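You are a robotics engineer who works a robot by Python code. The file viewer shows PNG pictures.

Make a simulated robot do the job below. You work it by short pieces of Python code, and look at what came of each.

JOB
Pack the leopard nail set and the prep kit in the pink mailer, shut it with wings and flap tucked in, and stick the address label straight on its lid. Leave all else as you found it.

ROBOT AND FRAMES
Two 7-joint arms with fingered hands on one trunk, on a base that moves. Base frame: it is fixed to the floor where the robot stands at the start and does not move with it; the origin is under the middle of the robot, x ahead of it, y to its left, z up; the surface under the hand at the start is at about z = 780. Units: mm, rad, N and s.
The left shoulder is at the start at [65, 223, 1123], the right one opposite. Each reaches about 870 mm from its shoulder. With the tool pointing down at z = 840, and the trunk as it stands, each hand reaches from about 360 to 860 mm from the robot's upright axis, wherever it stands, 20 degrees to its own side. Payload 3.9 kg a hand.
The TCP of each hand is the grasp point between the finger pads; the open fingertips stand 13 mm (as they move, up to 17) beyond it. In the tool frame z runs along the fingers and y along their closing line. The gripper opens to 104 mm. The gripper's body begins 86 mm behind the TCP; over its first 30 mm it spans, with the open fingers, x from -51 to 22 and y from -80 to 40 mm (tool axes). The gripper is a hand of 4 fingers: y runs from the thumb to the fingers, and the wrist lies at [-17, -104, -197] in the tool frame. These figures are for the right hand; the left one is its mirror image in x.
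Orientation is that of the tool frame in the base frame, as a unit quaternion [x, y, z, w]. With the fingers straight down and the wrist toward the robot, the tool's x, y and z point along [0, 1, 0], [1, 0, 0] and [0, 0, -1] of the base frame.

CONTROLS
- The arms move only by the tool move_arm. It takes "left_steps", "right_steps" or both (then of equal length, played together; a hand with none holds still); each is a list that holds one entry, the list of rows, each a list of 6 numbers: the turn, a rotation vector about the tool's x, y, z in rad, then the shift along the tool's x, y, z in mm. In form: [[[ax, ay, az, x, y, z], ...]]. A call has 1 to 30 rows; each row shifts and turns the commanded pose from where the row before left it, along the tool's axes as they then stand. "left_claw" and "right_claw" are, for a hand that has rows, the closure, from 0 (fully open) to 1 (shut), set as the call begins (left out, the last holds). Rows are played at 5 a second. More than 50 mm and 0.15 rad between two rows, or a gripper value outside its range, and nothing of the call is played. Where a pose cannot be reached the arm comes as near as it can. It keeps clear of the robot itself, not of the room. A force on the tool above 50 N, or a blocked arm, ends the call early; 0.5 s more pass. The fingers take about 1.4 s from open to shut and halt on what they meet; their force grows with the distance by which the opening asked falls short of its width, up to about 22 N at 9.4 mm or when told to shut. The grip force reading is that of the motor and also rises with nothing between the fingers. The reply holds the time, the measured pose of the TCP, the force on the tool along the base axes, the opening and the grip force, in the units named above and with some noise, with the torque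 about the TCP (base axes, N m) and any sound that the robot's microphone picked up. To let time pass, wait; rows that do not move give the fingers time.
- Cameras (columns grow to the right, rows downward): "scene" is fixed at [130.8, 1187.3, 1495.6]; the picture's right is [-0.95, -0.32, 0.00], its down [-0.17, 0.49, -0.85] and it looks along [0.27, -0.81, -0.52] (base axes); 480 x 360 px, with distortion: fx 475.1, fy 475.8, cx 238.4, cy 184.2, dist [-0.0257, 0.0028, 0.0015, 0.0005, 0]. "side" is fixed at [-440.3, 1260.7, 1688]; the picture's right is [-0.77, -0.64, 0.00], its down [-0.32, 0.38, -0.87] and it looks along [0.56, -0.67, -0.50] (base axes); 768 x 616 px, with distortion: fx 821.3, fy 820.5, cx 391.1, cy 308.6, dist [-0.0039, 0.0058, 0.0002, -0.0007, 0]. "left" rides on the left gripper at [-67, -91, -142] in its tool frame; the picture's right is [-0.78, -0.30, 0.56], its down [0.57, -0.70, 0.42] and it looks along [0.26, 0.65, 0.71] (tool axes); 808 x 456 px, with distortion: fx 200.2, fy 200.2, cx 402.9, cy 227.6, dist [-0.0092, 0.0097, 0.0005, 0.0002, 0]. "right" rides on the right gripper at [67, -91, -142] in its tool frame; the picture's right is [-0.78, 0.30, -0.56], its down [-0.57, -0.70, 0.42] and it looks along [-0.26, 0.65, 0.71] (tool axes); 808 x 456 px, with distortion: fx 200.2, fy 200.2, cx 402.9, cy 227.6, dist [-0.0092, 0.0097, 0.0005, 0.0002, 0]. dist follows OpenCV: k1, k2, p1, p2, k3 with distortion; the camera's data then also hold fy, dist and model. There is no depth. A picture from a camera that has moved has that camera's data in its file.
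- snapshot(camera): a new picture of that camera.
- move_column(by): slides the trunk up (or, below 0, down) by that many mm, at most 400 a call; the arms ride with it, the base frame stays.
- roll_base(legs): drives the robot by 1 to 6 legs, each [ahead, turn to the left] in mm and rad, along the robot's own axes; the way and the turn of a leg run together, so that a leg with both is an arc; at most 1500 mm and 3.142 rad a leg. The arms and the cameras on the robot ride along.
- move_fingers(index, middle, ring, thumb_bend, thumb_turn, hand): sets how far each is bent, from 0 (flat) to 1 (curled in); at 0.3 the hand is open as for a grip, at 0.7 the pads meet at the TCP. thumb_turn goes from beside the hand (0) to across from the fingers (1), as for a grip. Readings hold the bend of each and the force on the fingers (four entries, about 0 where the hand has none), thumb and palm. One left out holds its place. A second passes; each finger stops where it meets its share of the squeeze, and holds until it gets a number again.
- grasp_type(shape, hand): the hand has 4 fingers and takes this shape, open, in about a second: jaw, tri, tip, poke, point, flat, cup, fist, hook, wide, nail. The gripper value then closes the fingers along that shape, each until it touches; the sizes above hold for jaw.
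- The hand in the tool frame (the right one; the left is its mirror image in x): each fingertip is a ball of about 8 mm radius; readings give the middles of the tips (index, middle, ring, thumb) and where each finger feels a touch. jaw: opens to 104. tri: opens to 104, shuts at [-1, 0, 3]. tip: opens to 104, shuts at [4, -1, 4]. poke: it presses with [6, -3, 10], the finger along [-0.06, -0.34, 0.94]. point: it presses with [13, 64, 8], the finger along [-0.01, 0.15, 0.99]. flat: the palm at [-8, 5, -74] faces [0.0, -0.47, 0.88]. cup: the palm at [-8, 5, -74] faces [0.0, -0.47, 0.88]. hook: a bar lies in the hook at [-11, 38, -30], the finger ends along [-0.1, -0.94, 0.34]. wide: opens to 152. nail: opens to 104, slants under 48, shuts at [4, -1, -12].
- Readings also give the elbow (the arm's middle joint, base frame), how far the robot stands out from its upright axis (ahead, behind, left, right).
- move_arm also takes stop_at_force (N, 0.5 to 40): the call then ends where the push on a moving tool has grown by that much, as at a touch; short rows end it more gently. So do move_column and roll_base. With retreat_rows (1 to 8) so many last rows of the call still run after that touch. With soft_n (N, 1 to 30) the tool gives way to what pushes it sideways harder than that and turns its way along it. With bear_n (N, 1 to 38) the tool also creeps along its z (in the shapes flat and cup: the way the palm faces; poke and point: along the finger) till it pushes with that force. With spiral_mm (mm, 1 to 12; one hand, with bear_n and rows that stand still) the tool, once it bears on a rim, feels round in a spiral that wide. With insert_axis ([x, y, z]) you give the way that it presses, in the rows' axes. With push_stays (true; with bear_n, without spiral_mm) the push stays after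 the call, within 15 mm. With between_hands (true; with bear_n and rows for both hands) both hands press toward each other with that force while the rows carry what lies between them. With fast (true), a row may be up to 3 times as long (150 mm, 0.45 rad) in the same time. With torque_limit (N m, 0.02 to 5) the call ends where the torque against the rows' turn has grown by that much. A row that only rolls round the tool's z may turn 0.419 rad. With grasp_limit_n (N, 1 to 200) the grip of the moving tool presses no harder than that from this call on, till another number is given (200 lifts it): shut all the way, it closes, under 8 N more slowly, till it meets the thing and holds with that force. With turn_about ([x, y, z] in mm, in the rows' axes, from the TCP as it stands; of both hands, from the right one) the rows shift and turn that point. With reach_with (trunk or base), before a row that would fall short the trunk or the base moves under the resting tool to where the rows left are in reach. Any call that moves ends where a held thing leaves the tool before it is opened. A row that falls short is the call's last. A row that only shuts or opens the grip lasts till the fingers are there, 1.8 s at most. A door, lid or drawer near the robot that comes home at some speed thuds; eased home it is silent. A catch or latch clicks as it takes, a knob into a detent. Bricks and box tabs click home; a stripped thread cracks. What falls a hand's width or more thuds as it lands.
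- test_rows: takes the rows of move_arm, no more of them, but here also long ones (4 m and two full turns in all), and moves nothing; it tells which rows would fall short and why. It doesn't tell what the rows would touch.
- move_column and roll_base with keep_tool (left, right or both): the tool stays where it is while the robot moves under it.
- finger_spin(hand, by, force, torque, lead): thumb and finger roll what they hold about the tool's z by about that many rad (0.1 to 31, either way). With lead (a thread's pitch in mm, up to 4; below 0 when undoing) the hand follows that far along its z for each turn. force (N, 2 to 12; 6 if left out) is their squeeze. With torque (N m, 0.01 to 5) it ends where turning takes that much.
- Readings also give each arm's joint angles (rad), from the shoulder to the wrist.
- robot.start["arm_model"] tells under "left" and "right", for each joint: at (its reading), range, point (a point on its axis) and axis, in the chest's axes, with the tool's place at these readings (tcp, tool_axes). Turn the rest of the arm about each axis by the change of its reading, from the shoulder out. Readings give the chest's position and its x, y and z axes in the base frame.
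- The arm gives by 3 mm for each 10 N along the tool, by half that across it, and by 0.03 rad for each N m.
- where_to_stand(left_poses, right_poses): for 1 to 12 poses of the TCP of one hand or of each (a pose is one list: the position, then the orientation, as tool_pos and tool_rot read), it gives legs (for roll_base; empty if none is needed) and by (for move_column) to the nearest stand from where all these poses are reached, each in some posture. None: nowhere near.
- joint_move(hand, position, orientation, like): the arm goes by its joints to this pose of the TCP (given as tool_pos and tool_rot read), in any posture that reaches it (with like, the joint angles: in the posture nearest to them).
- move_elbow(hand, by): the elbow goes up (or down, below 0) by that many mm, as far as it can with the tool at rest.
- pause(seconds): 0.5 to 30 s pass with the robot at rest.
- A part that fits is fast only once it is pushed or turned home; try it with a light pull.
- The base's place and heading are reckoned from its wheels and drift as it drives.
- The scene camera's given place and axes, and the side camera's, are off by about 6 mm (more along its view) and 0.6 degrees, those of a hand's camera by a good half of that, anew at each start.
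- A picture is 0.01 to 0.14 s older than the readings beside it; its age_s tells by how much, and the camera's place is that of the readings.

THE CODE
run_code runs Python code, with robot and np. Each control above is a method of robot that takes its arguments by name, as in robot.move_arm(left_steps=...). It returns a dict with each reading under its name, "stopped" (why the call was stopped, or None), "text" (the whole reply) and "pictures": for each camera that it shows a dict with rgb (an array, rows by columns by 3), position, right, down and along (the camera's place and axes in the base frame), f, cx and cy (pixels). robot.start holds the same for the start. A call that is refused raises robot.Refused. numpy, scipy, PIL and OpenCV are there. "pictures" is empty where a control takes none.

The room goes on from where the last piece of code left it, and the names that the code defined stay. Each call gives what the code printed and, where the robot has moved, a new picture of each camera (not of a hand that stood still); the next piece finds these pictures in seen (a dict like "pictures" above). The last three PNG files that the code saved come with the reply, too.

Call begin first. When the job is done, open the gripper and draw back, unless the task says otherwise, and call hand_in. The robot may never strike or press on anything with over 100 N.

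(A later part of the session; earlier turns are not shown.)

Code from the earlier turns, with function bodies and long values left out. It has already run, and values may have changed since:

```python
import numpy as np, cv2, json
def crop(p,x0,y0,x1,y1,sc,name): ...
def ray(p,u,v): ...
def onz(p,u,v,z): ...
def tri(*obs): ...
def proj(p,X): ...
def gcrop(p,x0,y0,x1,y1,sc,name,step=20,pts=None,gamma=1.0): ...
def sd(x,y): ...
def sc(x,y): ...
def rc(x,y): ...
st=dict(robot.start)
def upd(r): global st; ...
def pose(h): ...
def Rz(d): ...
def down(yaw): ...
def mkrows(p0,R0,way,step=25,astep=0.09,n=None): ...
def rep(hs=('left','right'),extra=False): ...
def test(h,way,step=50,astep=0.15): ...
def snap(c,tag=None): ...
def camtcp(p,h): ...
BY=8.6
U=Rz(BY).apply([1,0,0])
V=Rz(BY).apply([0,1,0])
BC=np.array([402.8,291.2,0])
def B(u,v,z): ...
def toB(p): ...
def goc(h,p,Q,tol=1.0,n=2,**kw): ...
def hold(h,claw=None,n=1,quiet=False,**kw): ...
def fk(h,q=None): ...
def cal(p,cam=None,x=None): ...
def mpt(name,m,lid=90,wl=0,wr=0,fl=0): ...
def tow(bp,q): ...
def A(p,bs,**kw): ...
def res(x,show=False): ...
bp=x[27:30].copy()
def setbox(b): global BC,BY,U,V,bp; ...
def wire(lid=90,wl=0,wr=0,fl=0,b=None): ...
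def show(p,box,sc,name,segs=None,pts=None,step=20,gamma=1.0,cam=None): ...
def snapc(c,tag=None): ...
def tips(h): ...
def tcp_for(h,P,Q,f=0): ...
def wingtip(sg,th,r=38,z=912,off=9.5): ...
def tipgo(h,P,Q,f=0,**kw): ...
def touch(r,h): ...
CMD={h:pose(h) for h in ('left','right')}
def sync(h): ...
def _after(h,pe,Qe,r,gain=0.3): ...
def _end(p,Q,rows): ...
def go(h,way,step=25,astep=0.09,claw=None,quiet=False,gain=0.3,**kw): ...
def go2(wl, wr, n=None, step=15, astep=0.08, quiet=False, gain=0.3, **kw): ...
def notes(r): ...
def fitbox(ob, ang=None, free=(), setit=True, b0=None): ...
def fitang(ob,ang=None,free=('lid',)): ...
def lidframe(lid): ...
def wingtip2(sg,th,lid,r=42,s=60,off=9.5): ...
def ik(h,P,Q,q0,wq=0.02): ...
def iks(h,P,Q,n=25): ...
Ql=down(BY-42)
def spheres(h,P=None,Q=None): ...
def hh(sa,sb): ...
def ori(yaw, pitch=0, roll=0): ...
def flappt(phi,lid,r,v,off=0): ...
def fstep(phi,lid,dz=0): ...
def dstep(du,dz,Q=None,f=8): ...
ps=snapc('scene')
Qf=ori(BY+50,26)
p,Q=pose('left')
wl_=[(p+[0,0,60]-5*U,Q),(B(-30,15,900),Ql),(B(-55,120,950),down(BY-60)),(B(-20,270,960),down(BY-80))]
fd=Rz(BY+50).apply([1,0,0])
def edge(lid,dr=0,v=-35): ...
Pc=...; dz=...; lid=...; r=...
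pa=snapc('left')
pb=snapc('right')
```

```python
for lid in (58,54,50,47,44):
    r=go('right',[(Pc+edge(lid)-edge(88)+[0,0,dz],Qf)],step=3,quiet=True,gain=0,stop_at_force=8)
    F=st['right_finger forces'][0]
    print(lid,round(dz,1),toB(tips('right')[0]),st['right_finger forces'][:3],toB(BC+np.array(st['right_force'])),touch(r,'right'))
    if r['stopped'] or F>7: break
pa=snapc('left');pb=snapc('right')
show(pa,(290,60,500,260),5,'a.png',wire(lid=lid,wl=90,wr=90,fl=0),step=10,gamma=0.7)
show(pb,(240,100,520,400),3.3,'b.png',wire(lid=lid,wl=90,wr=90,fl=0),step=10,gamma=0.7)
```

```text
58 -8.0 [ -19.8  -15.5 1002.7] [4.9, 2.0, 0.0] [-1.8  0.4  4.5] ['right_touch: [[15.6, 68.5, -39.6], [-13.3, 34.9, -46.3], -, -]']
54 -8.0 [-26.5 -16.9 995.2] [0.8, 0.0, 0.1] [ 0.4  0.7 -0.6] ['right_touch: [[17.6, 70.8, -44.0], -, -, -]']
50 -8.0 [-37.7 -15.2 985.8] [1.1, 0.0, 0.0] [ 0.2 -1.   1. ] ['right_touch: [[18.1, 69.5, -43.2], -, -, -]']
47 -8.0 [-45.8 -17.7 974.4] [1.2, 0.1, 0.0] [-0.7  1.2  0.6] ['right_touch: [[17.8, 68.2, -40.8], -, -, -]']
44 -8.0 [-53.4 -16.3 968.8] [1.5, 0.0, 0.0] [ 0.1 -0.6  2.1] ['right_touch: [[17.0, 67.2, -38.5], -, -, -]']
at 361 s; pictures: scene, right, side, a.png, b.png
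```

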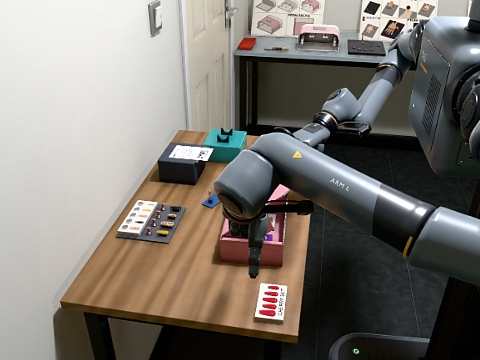

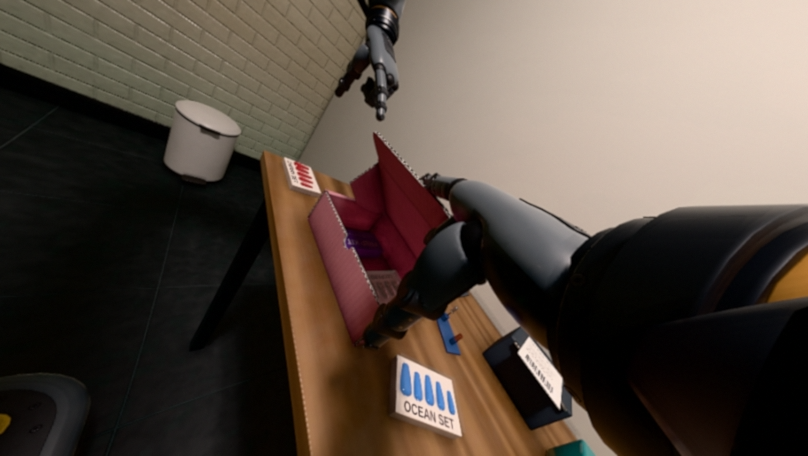

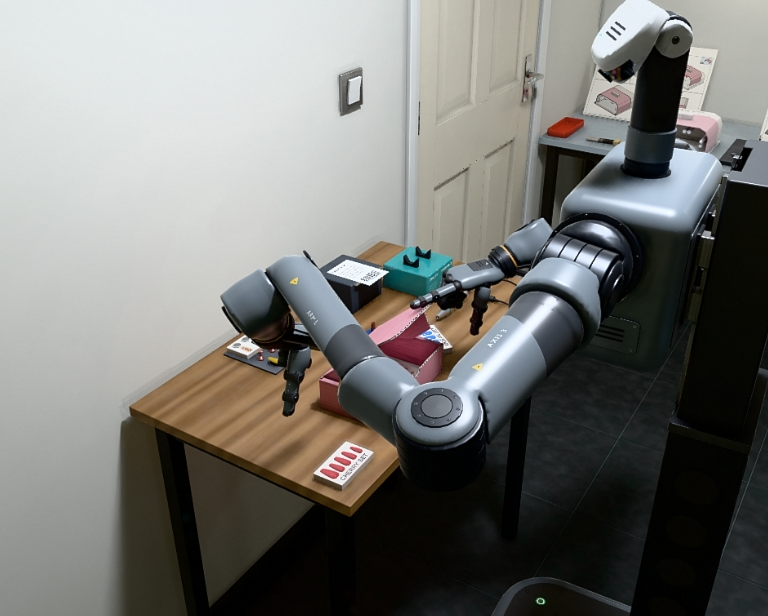

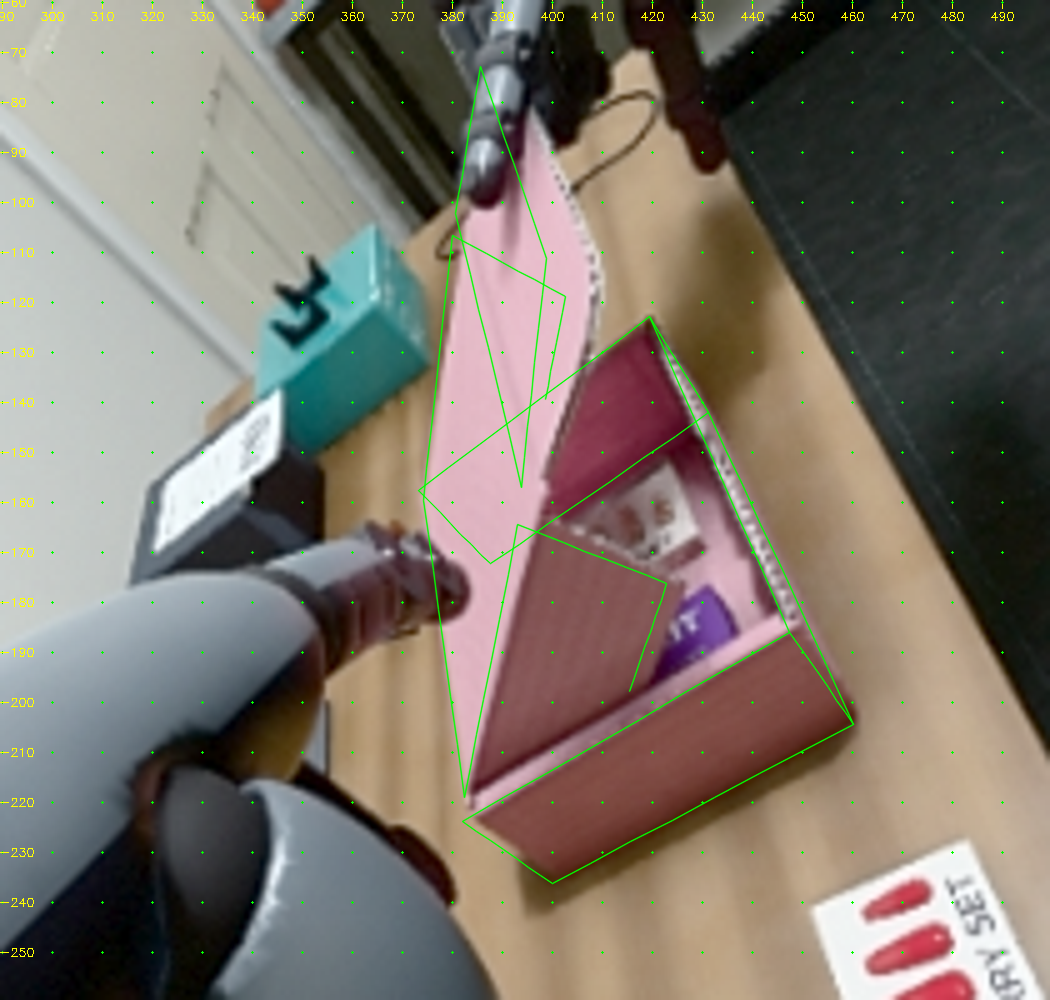

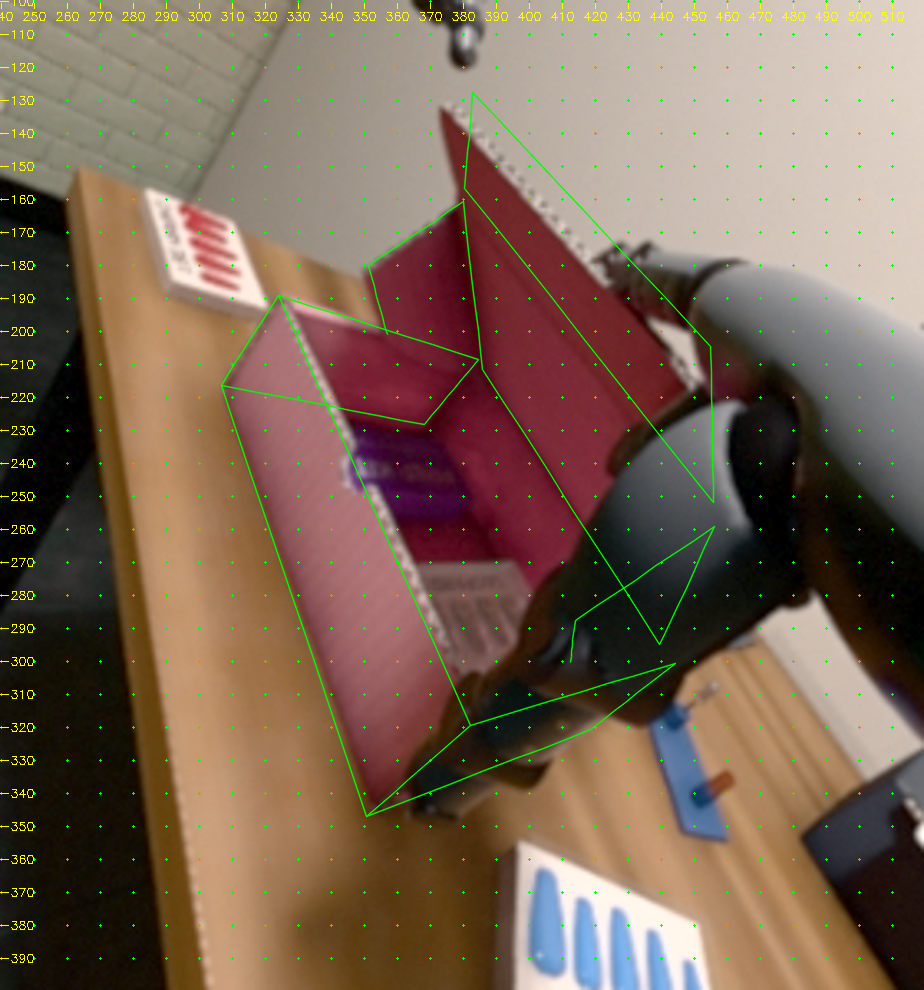

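```python
Qa=down(BY-88)
def lidpt(lid,s,v,off=10):
    o,e,nn=lidframe(lid);return o+e*s+V*v-nn*off
way=[B(32,170,965),B(30,30,940),lidpt(41,72,30,22)]
test('left',[(tcp_for('left',x,Qa),Qa) for x in way+[lidpt(0,72,30,5)]])
tipgo('left',way,Qa,step=12,quiet=True)
r=tipgo('left',[lidpt(41,72,30,10),lidpt(36,72,30,10)],Qa,step=2,quiet=True)
print(toB(tips('left')[0]),st['left_finger forces'][:3],touch(r,'left'),st['right_finger forces'][:3])
p,Q=CMD['right']
r=go('right',[(p+[0,0,30],Q)],step=6,quiet=True)
Qb=down(BY+75)
r=tipgo('right',[B(-60,-130,985)],Qb,step=15)
print(toB(tips('left')[0]),st['left_finger forces'][:3])
pa=snapc('left');pb=snapc('right')
show(pa,(290,60,560,300),4,'a.png',wire(lid=36,wl=90,wr=90,fl=0),step=10,gamma=0.7)
show(pb,(280,120,560,360),4,'b.png',wire(lid=36,wl=90,wr=90,fl=0),step=10,gamma=0.7)
```

```text
every row is in reach
left fingertips at the last pose, as now bent (base frame): [[388.0, 313.0, 845.0], [392.0, 419.0, 878.0], [410.0, 426.0, 884.0], [370.0, 468.0, 821.0]]
[ 15.3  27.3 894.3] [4.7, 0.1, 0.0] ['left_touch: [[-19.4, 96.8, -22.2], -, -, -]'] [0.1, 2.1, 0.0]
   > left_touch: [[-22.2, 99.5, -25.0], -, -, -]
right pos [369.5  45.3 959.4] z [-0.   -0.01 -1.  ] y [ 0.08  1.   -0.01] F [-0.6, 0.0, -0.5] w 143.7 g 0.1 ff [0.0, 0.0, 0.0, 0.0, 0.0, 0.1]
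[ 13.9  25.8 894.2] [1.1, 0.0, 0.0]
at 374 s; pictures: scene, right, left, side, a.png, b.png
```

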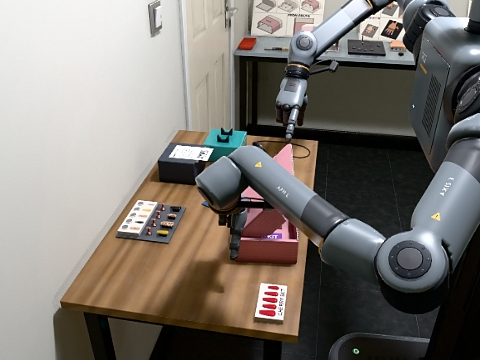

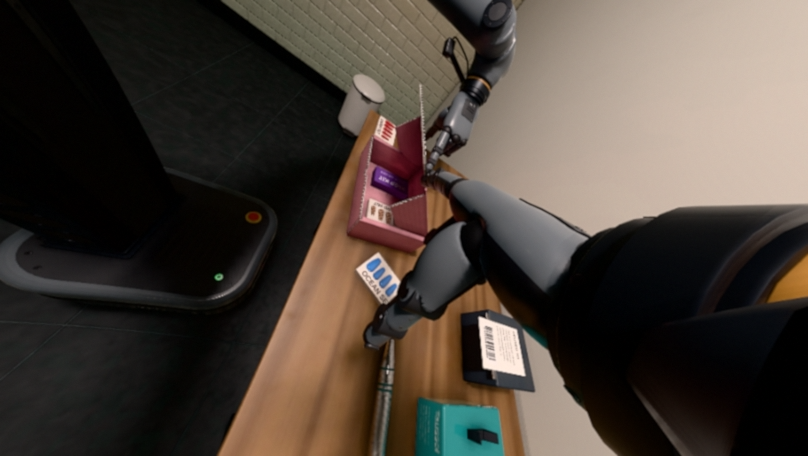

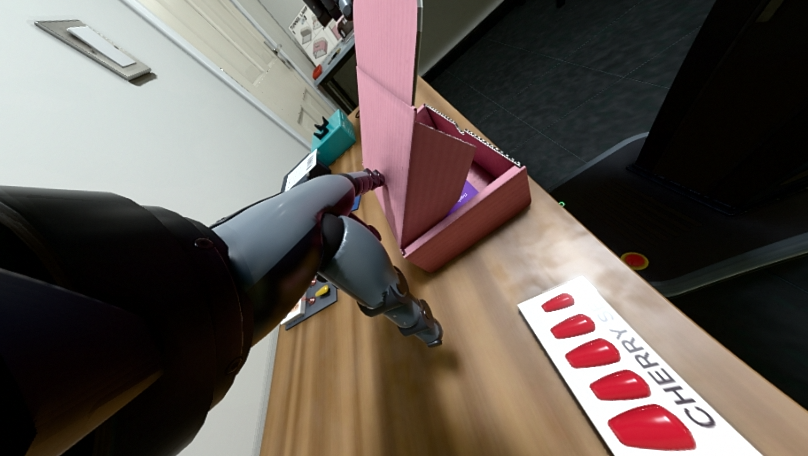

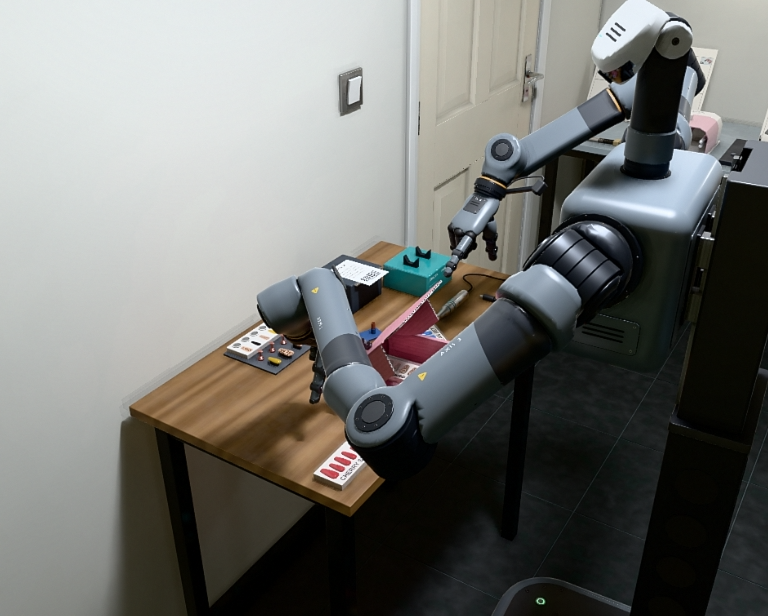

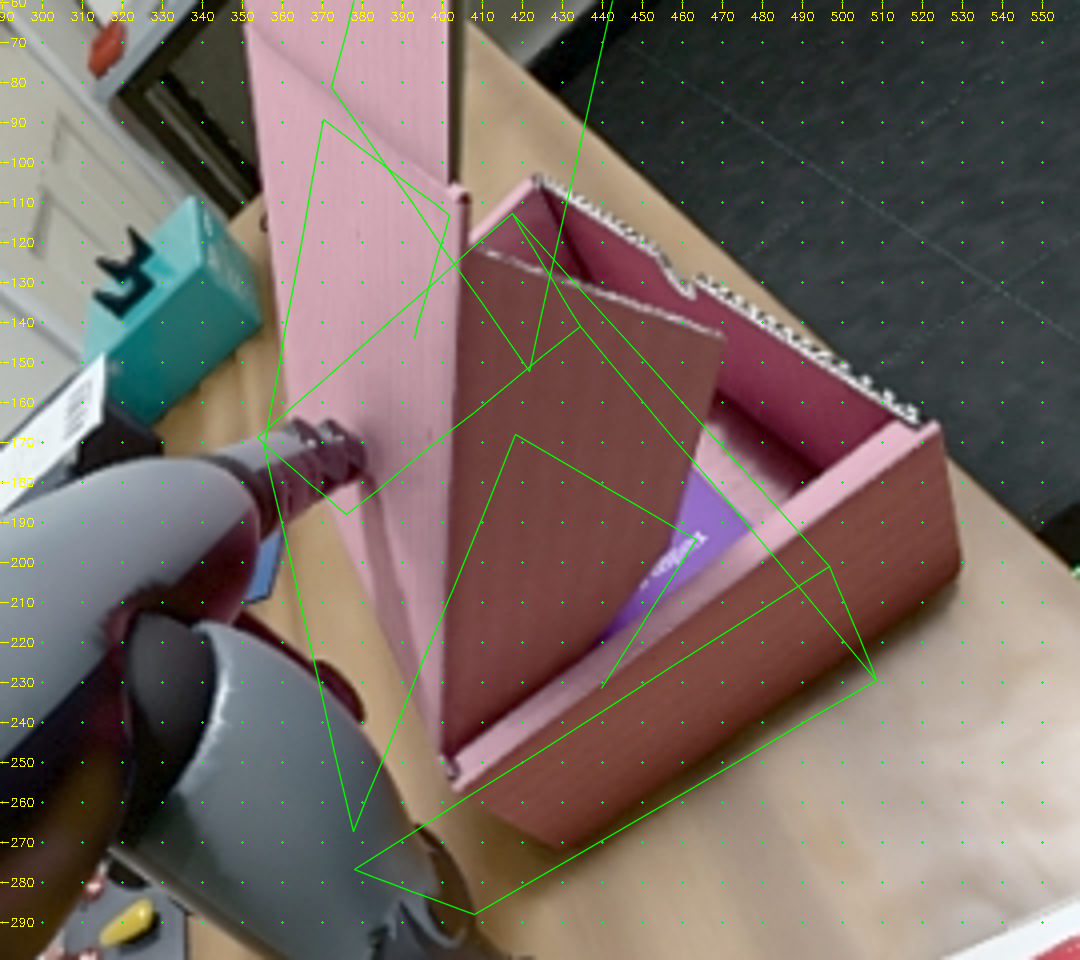

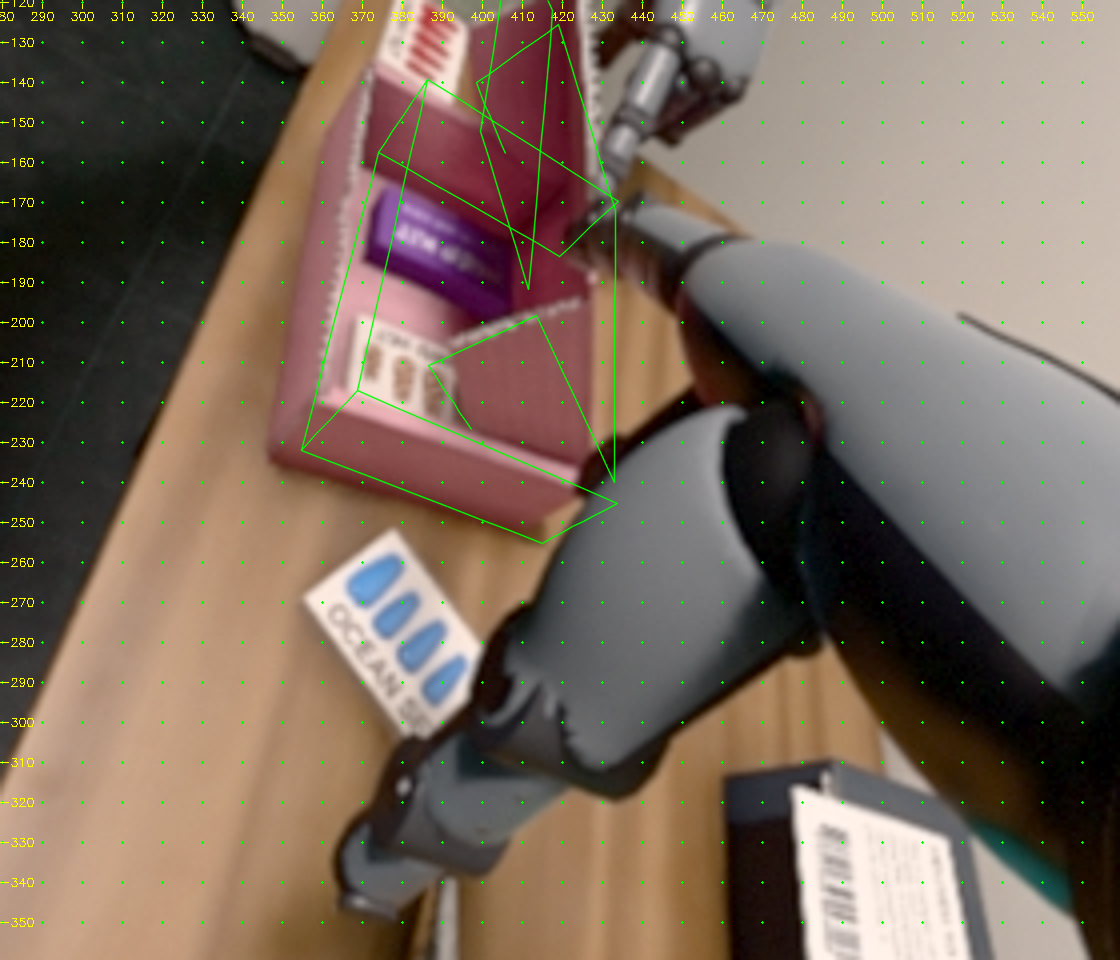

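```python
a=fitbox([(pa,dict(FR=(423,103),FL=(524,166),FbL=(530.5,202),BL=(403.5,257),BbL=(429,272),wtL=(470.5,143),w3L=(406,121),ltL=(403,107))),(pb,dict(FR=(358,220),FbR=(346,235),BbR=(414,252),wtR=(389,207),FL=(372,134)))],dict(wl=90,lid=55,wr=90),free=('lid',))
q=cal(pb)
print('table edge',toB(onz(q,300,277,780)),toB(onz(q,340,184,780)))
print(toB(tips('left')),toB(lidpt(a['lid'],60,30)))
```

```text
box [372.1 270.4  15.5] {'lid': 52.3, 'wl': 90.0, 'wr': 90.0, 'fl': 0.0} res 5.3 1.6
table edge [-123.6 -194.9  780. ] [-9.86e+01  2.00e-01  7.80e+02]
[[ 43.2  31.1 894.2]
 [ 76.6 135.3 920.8]
 [ 96.  137.2 926.9]
 [ 68.4 188.9 864.7]] [ 39.5  30.  895.2]
at 374 s; pictures: none, as the robot has not moved
```

```python
t=tips('left')[0]
tipgo('left',[t+12*U+[0,0,14],t+45*U+[0,0,45]],Qa,step=5,quiet=True)
r=upd(robot.move_column(by=80,keep_tool='both'));notes(r);sync('left');sync('right');print(st['chest position'])
pa=snapc('left');show(pa,(290,60,560,300),3.5,'a.png',wire(lid=57,wl=90,wr=90,fl=0),step=10,gamma=0.7)
Qb=ori(BY+45,-15)
way=[B(-115,-110,930),B(-110,0,860),B(-95,22,824)]
test('right',[(tcp_for('right',x,Qb),Qb) for x in way+[B(-45,22,824)]])
print(toB(spheres('right',tcp_for('right',B(-79,22,824),Qb),Qb)[:,:3]))
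```

```text
[-58.7, 185.8, 1287.9]
every row is in reach
right fingertips at the last pose, as now bent (base frame): [[324.0, 279.0, 826.0], [304.0, 187.0, 883.0], [320.0, 176.0, 888.0], [262.0, 135.0, 841.0]]
[[-159.4 -106.3 1042.8]
 [-143.4  -90.4  988. ]
 [-127.2  -64.3  933.4]
 [-106.9  -46.7  898.3]
 [-112.   -50.5  855.5]
 [ -98.7  -66.8  859.2]
 [-173.3  -84.9  873.6]
 [-156.1  -71.9  914.5]
 [-220.   -48.1  986.3]
 [-113.1  -19.   877.7]
 [ -79.    22.   824. ]
 [-123.2  -61.8  881.2]
 [-111.2  -76.   887.7]
 [-177.9 -101.1  840.6]]
at 379 s; pictures: scene, left, side, a.png
```

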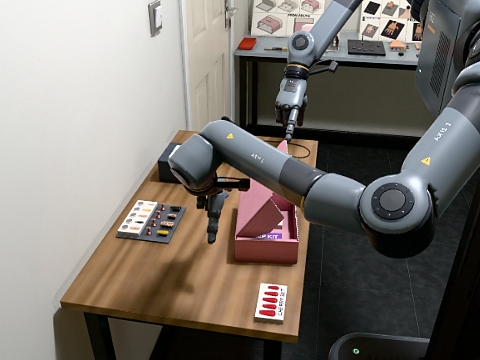

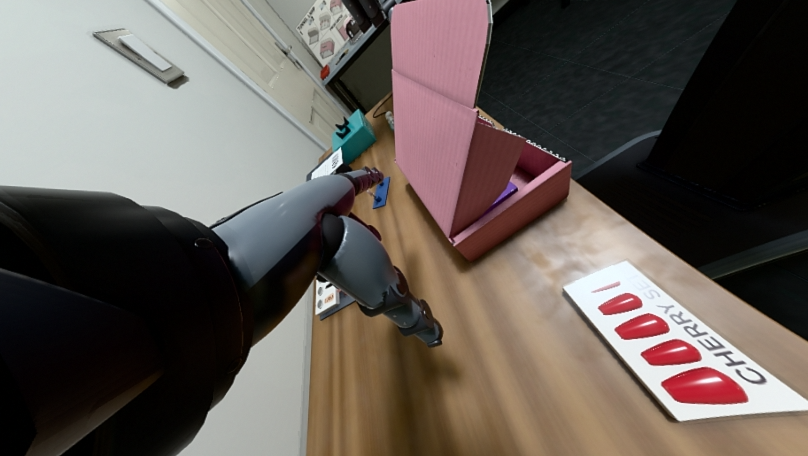

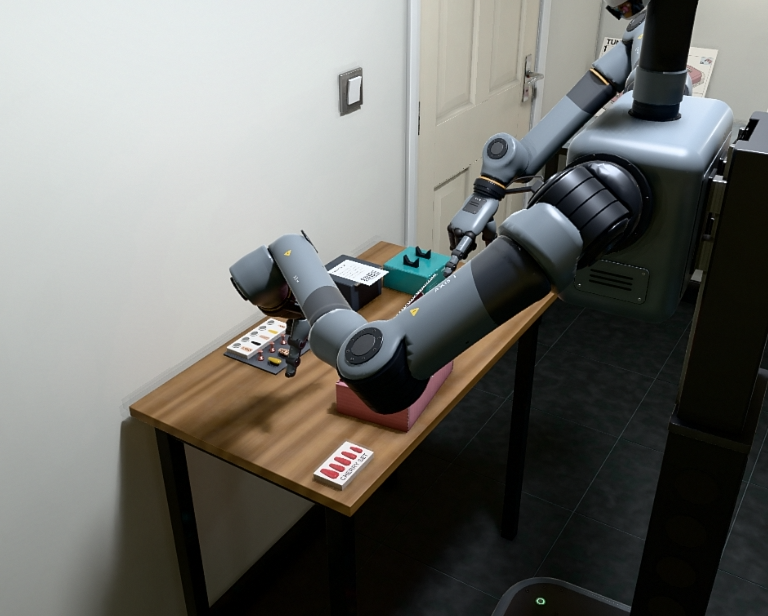

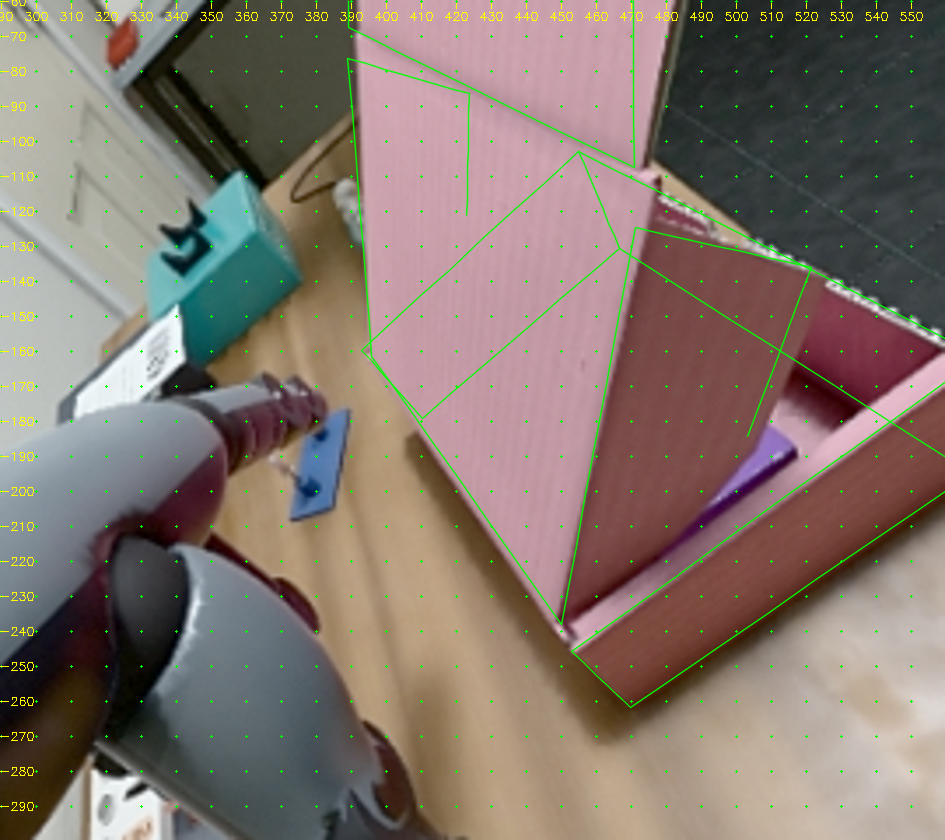

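```python
t=tips('left')[0]
tipgo('left',[t+35*U+[0,0,10]],Qa,step=10,quiet=True)
way=[B(-115,-110,930),B(-110,0,860),B(-95,30,822)]
r=tipgo('right',way,Qb,step=15)
print(toB(tips('right')[0]))
r=tipgo('right',[B(-44,30,822)],Qb,step=3,stop_at_force=4)
print(toB(tips('right')[0]))
pa=snapc('left');pb=snapc('right')
show(pa,(340,60,620,300),3.5,'a.png',step=10,gamma=0.7)
show(pb,(240,20,600,400),2.6,'b.png',gamma=0.7)
```

```text
right pos [240.1 179.  824.7] z [-0.13 -0.22 -0.97] y [ 0.48  0.84 -0.26] F [0.6, 0.4, 0.4] w 143.7 g 0.0 ff [0.0, 0.0, 0.0, 0.0, 0.0, 0.0]
[-94.2  28.6 823.4]
   > right_touch: [[13.6, 107.6, -30.3], -, -, -]
right pos [289.  193.4 823.2] z [-0.12 -0.22 -0.97] y [ 0.48  0.84 -0.26] F [-0.9, -0.9, -0.7] w 147.8 g 0.5 ff [0.4, 0.1, 0.1, 0.0, 0.0, 0.0]
[-39.7  32.6 824.9]
at 391 s; pictures: scene, right, left, side, a.png, b.png
```

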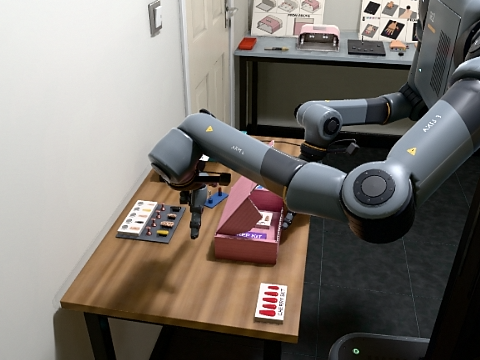

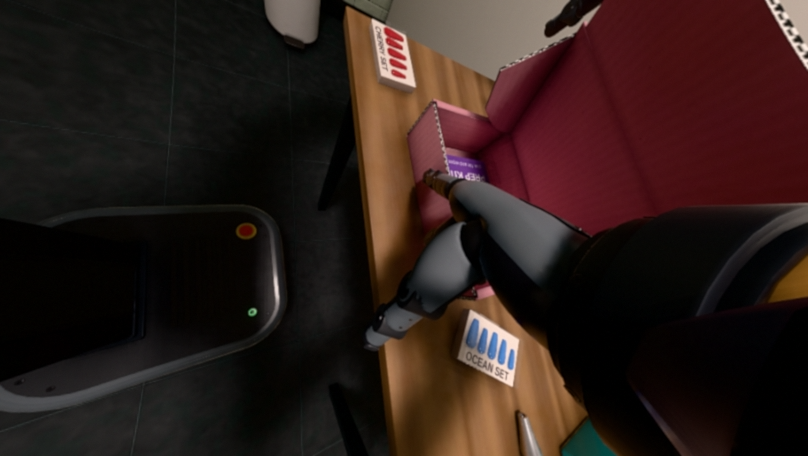

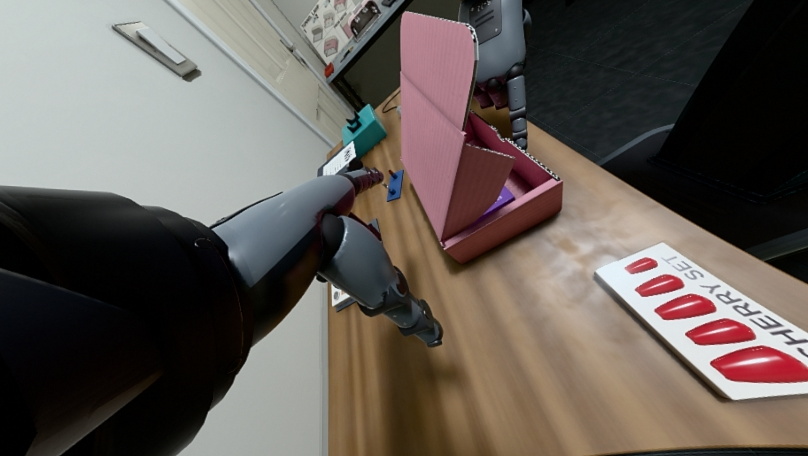

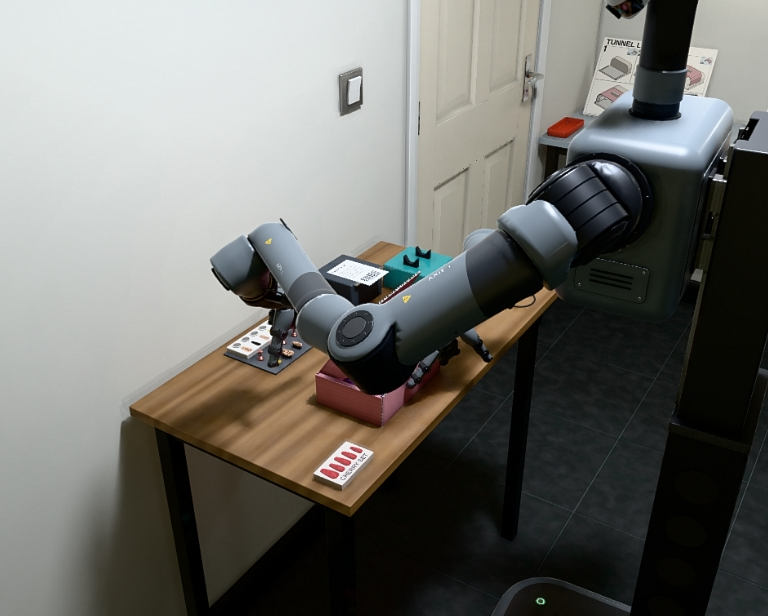

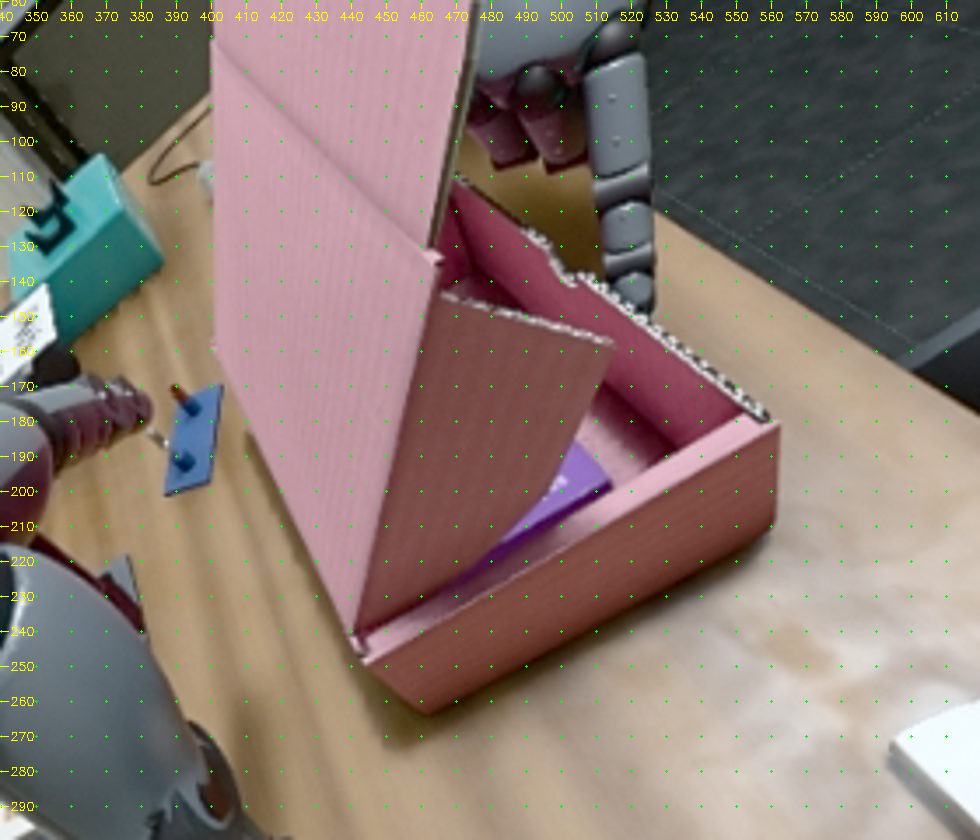

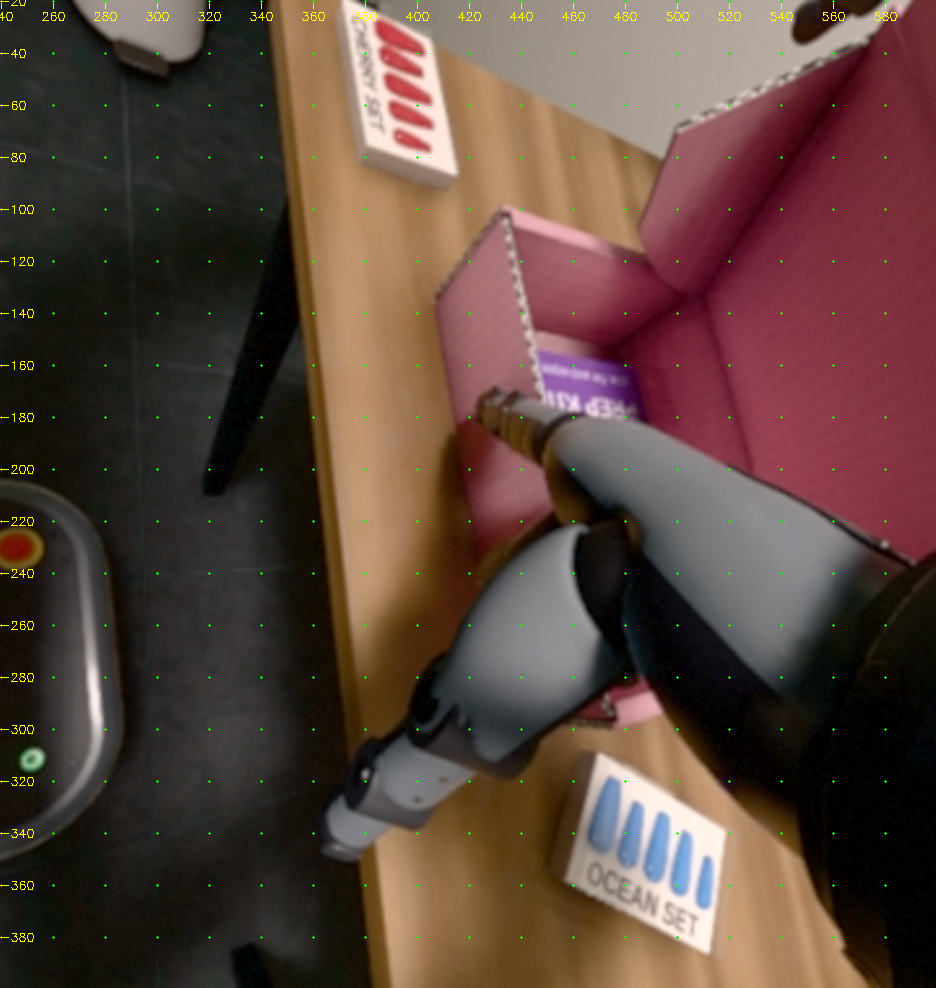

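```python
a=fitbox([(pa,dict(FR=(469.5,109),FL=(563,181),FbL=(561,209),BL=(443.5,250),BbL=(463,264),wtL=(514.5,158),w3L=(465,145),ltL=(462,133),ltR=(401,72),BR=(400,159))),(pb,dict(FL=(433,99),FbL=(406.5,134),wtL=(500,69),FR=(477,299)))],dict(wl=90,lid=55,wr=90),free=('lid',),b0=bp+[35,10,-4])
t=tips('right')[0];print(toB(t))
Qb=ori(BY+35,5)
r=tipgo('right',[t-4*U],Qb,step=5,quiet=True)
r=tipgo('right',[B(-79.5,toB(t)[1],823)],Qb,step=2,quiet=True);print(toB(tips('right')[0]),st['right_finger forces'])
Qa=down(BY-88);l0=a['lid']
tipgo('left',[lidpt(l0,72,30,30)],Qa,step=10,quiet=True)
for lid in (l0,48,42,36,30,25):
    r=tipgo('left',[lidpt(lid,72,30,10)],Qa,step=2.5,quiet=True)
    print(round(lid),toB(tips('left')[0]),st['left_finger forces'][:3],toB(BC+np.array(st['left_force'])),touch(r,'left'),st['right_finger forces'])
    if st['left_finger forces'][0]>8: break
pa=snapc('left');pb=snapc('right')
show(pa,(320,60,600,320),3.5,'a.png',wire(lid=lid,wl=90,wr=90),step=10,gamma=0.7)
```

```text
box [408.  280.    9.8] {'lid': 55.4, 'wl': 90.0, 'wr': 90.0, 'fl': 0.0} res 6.7 1.8
[-79.8  25.1 824.9]
[-78.8  26.5 823.1] [0.5, 0.0, 0.0, 0.0, 0.0, 0.0]
55 [ 34.2  29.  911.1] [0.2, 0.0, 0.0] [ 0.4 -1.  -0.1] [] [0.0, 0.0, 0.0, 0.1, 0.0, 0.0]
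48 [ 29.2  30.4 900.7] [1.7, 0.0, 0.1] [ 1.  -1.1  1.7] ['left_touch: [[-21.0, 98.0, -23.0], -, -, -]'] [0.2, 0.0, 0.0, 0.0, 0.1, 0.0]
42 [ 24.1  33.3 894.2] [2.3, 0.0, 0.0] [ 0.  -1.   2.6] ['left_touch: [[-20.5, 94.7, -19.5], -, -, -]'] [0.9, 0.0, 0.1, 0.0, 0.0, 0.0]
36 [ 13.9  28.  895.5] [1.2, 0.0, 0.0] [ 1.2 -0.   0.8] ['left_touch: [[-19.6, 96.3, -20.6], -, -, -]'] [1.3, 0.0, 0.0, 0.1, 0.1, 0.0]
30 [ 10.8  24.  894.5] [1.4, 0.0, 0.1] [1.4 0.6 0.6] ['left_touch: [[-21.4, 103.5, -28.9], -, -, -]'] [1.1, 0.0, 0.0, 0.0, 0.1, 0.0]
25 [  7.6  36.9 872. ] [2.5, 0.1, 0.1] [ 0.  -0.9  2.3] ['left_touch: [[-19.1, 95.8, -18.1], -, -, -]'] [0.7, 0.1, 0.0, 0.1, 0.1, 0.1]
at 406 s; pictures: scene, right, left, side, a.png
```

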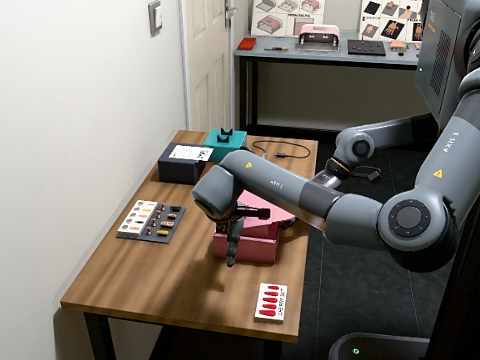

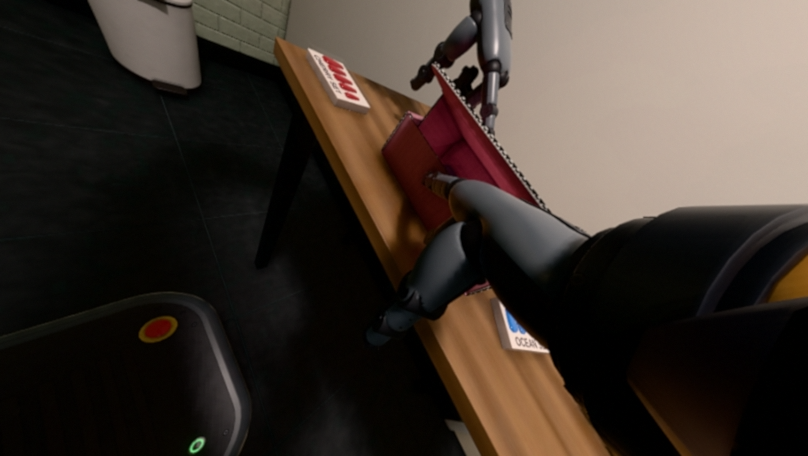

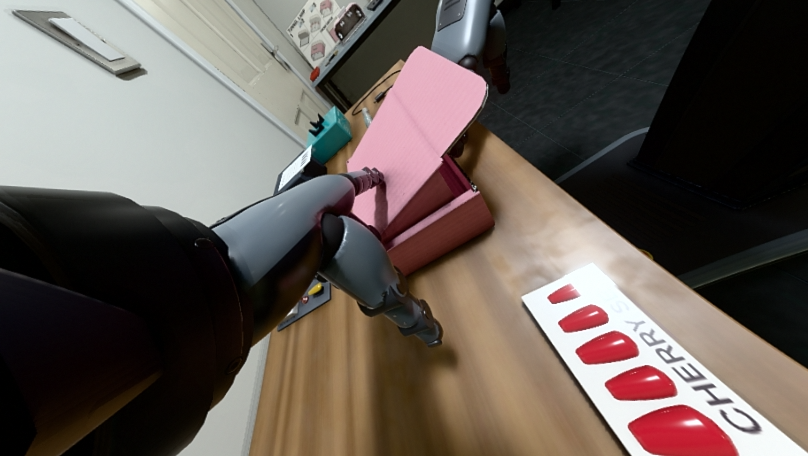

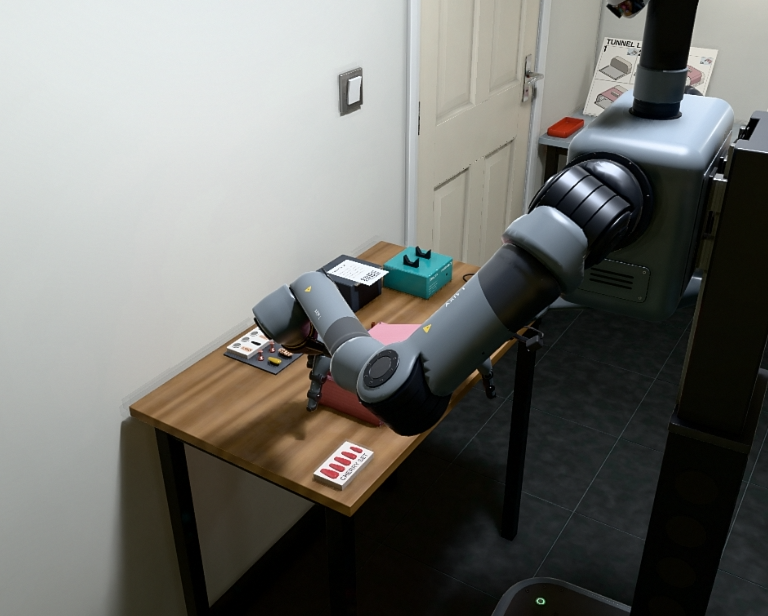

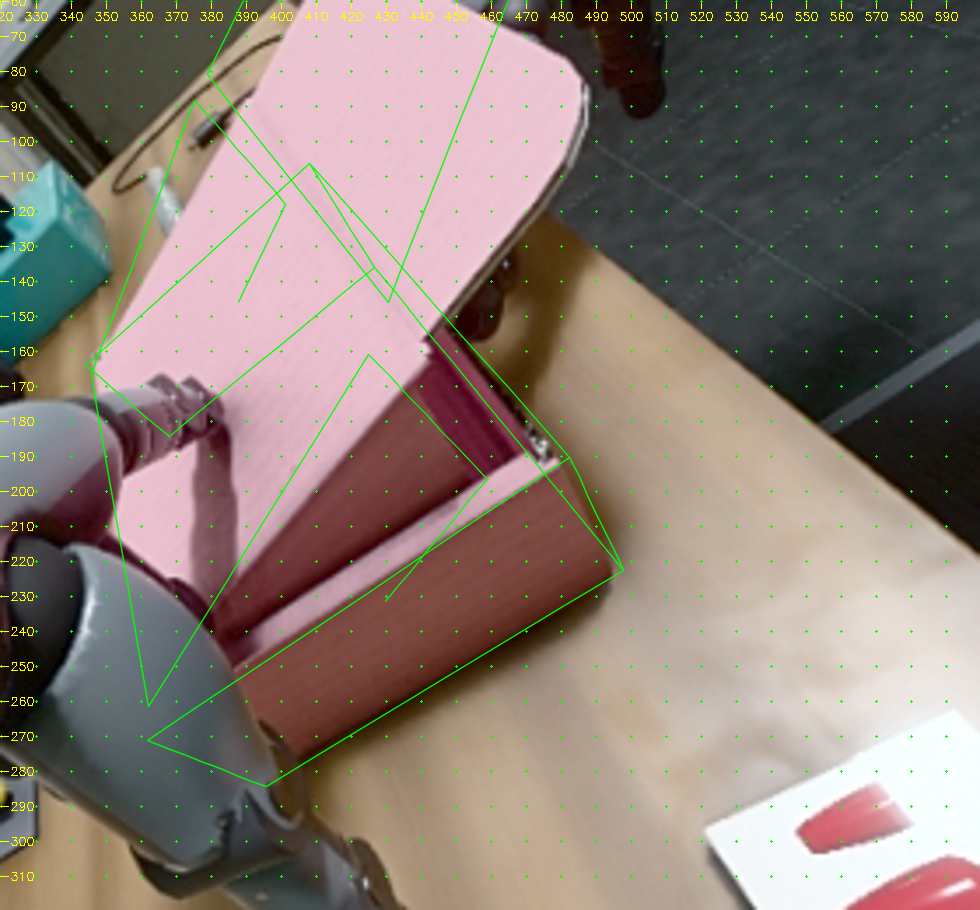

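```python
t=tips('right')[0]
r=tipgo('right',[t-45*U-25*V,B(-140,-70,835)],Qb,step=8,quiet=True)
print(toB(tips('left')[0]),st['left_finger forces'][:3])
for lid in (18,12,6,0):
    r=tipgo('left',[lidpt(lid,66,30,10)],Qa,step=2.5,quiet=True)
    print(round(lid),toB(tips('left')[0]),st['left_finger forces'][:3],toB(BC+np.array(st['left_force'])),touch(r,'left'),st['right_finger forces'])
    if st['left_finger forces'][0]>7: break
Qb=ori(BY+45,-15)
way=[B(-150,-90,900),B(-120,-70,930)]
test('right',[(tcp_for('right',x,Qb),Qb) for x in way])
r=tipgo('right',way,Qb,step=12)
pa=snapc('left');pb=snapc('right')
show(pa,(320,60,600,320),3.5,'a.png',wire(lid=0,wl=90,wr=90),step=10,gamma=0.8)
show(pb,(340,100,680,400),3,'b.png',wire(lid=0,wl=90,wr=90),step=10,gamma=0.8)
```

```text
[  7.9  35.3 876.5] [1.5, 0.0, 0.0]
18 [  8.4  26.4 878.4] [2.0, 0.0, 0.1] [ 0.1 -1.2  1.7] ['left_touch: [[-20.7, 101.5, -26.5], -, -, -]'] [0.1, 0.0, 0.0, 0.1, 0.0, 0.0]
12 [  5.3  31.4 859.8] [2.5, 0.1, 0.0] [-0.1 -0.1  1.8] ['left_touch: [[-18.1, 97.7, -22.2], -, -, -]'] [0.0, 0.0, 0.0, 0.0, 0.1, 0.0]
6 [  3.5  33.4 855. ] [1.5, 0.0, 0.0] [0.1 1.5 1.2] ['left_touch: [[-16.3, 97.2, -19.1], -, -, -]'] [0.2, 0.0, 0.0, 0.1, 0.1, 0.1]
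0 [  2.7  24.8 856.8] [1.2, 0.0, 0.0] [-0.   0.3  1.5] ['left_touch: [[-18.3, 101.2, -25.1], -, -, -]'] [0.0, 0.0, 0.0, 0.0, 0.0, 0.0]
every row is in reach
right fingertips at the last pose, as now bent (base frame): [[300.0, 191.0, 930.0], [271.0, 101.0, 986.0], [285.0, 89.0, 992.0], [223.0, 53.0, 945.0]]
   > left_touch: [[-16.7, 95.7, -19.1], -, -, -]
right pos [258.8 101.3 930.8] z [-0.15 -0.21 -0.97] y [ 0.56  0.79 -0.26] F [-0.3, 0.0, -0.4] w 144.0 g 0.1 ff [0.0, 0.1, 0.0, 0.0, 0.1, 0.0]
at 418 s; pictures: scene, right, left, side, a.png, b.png
```

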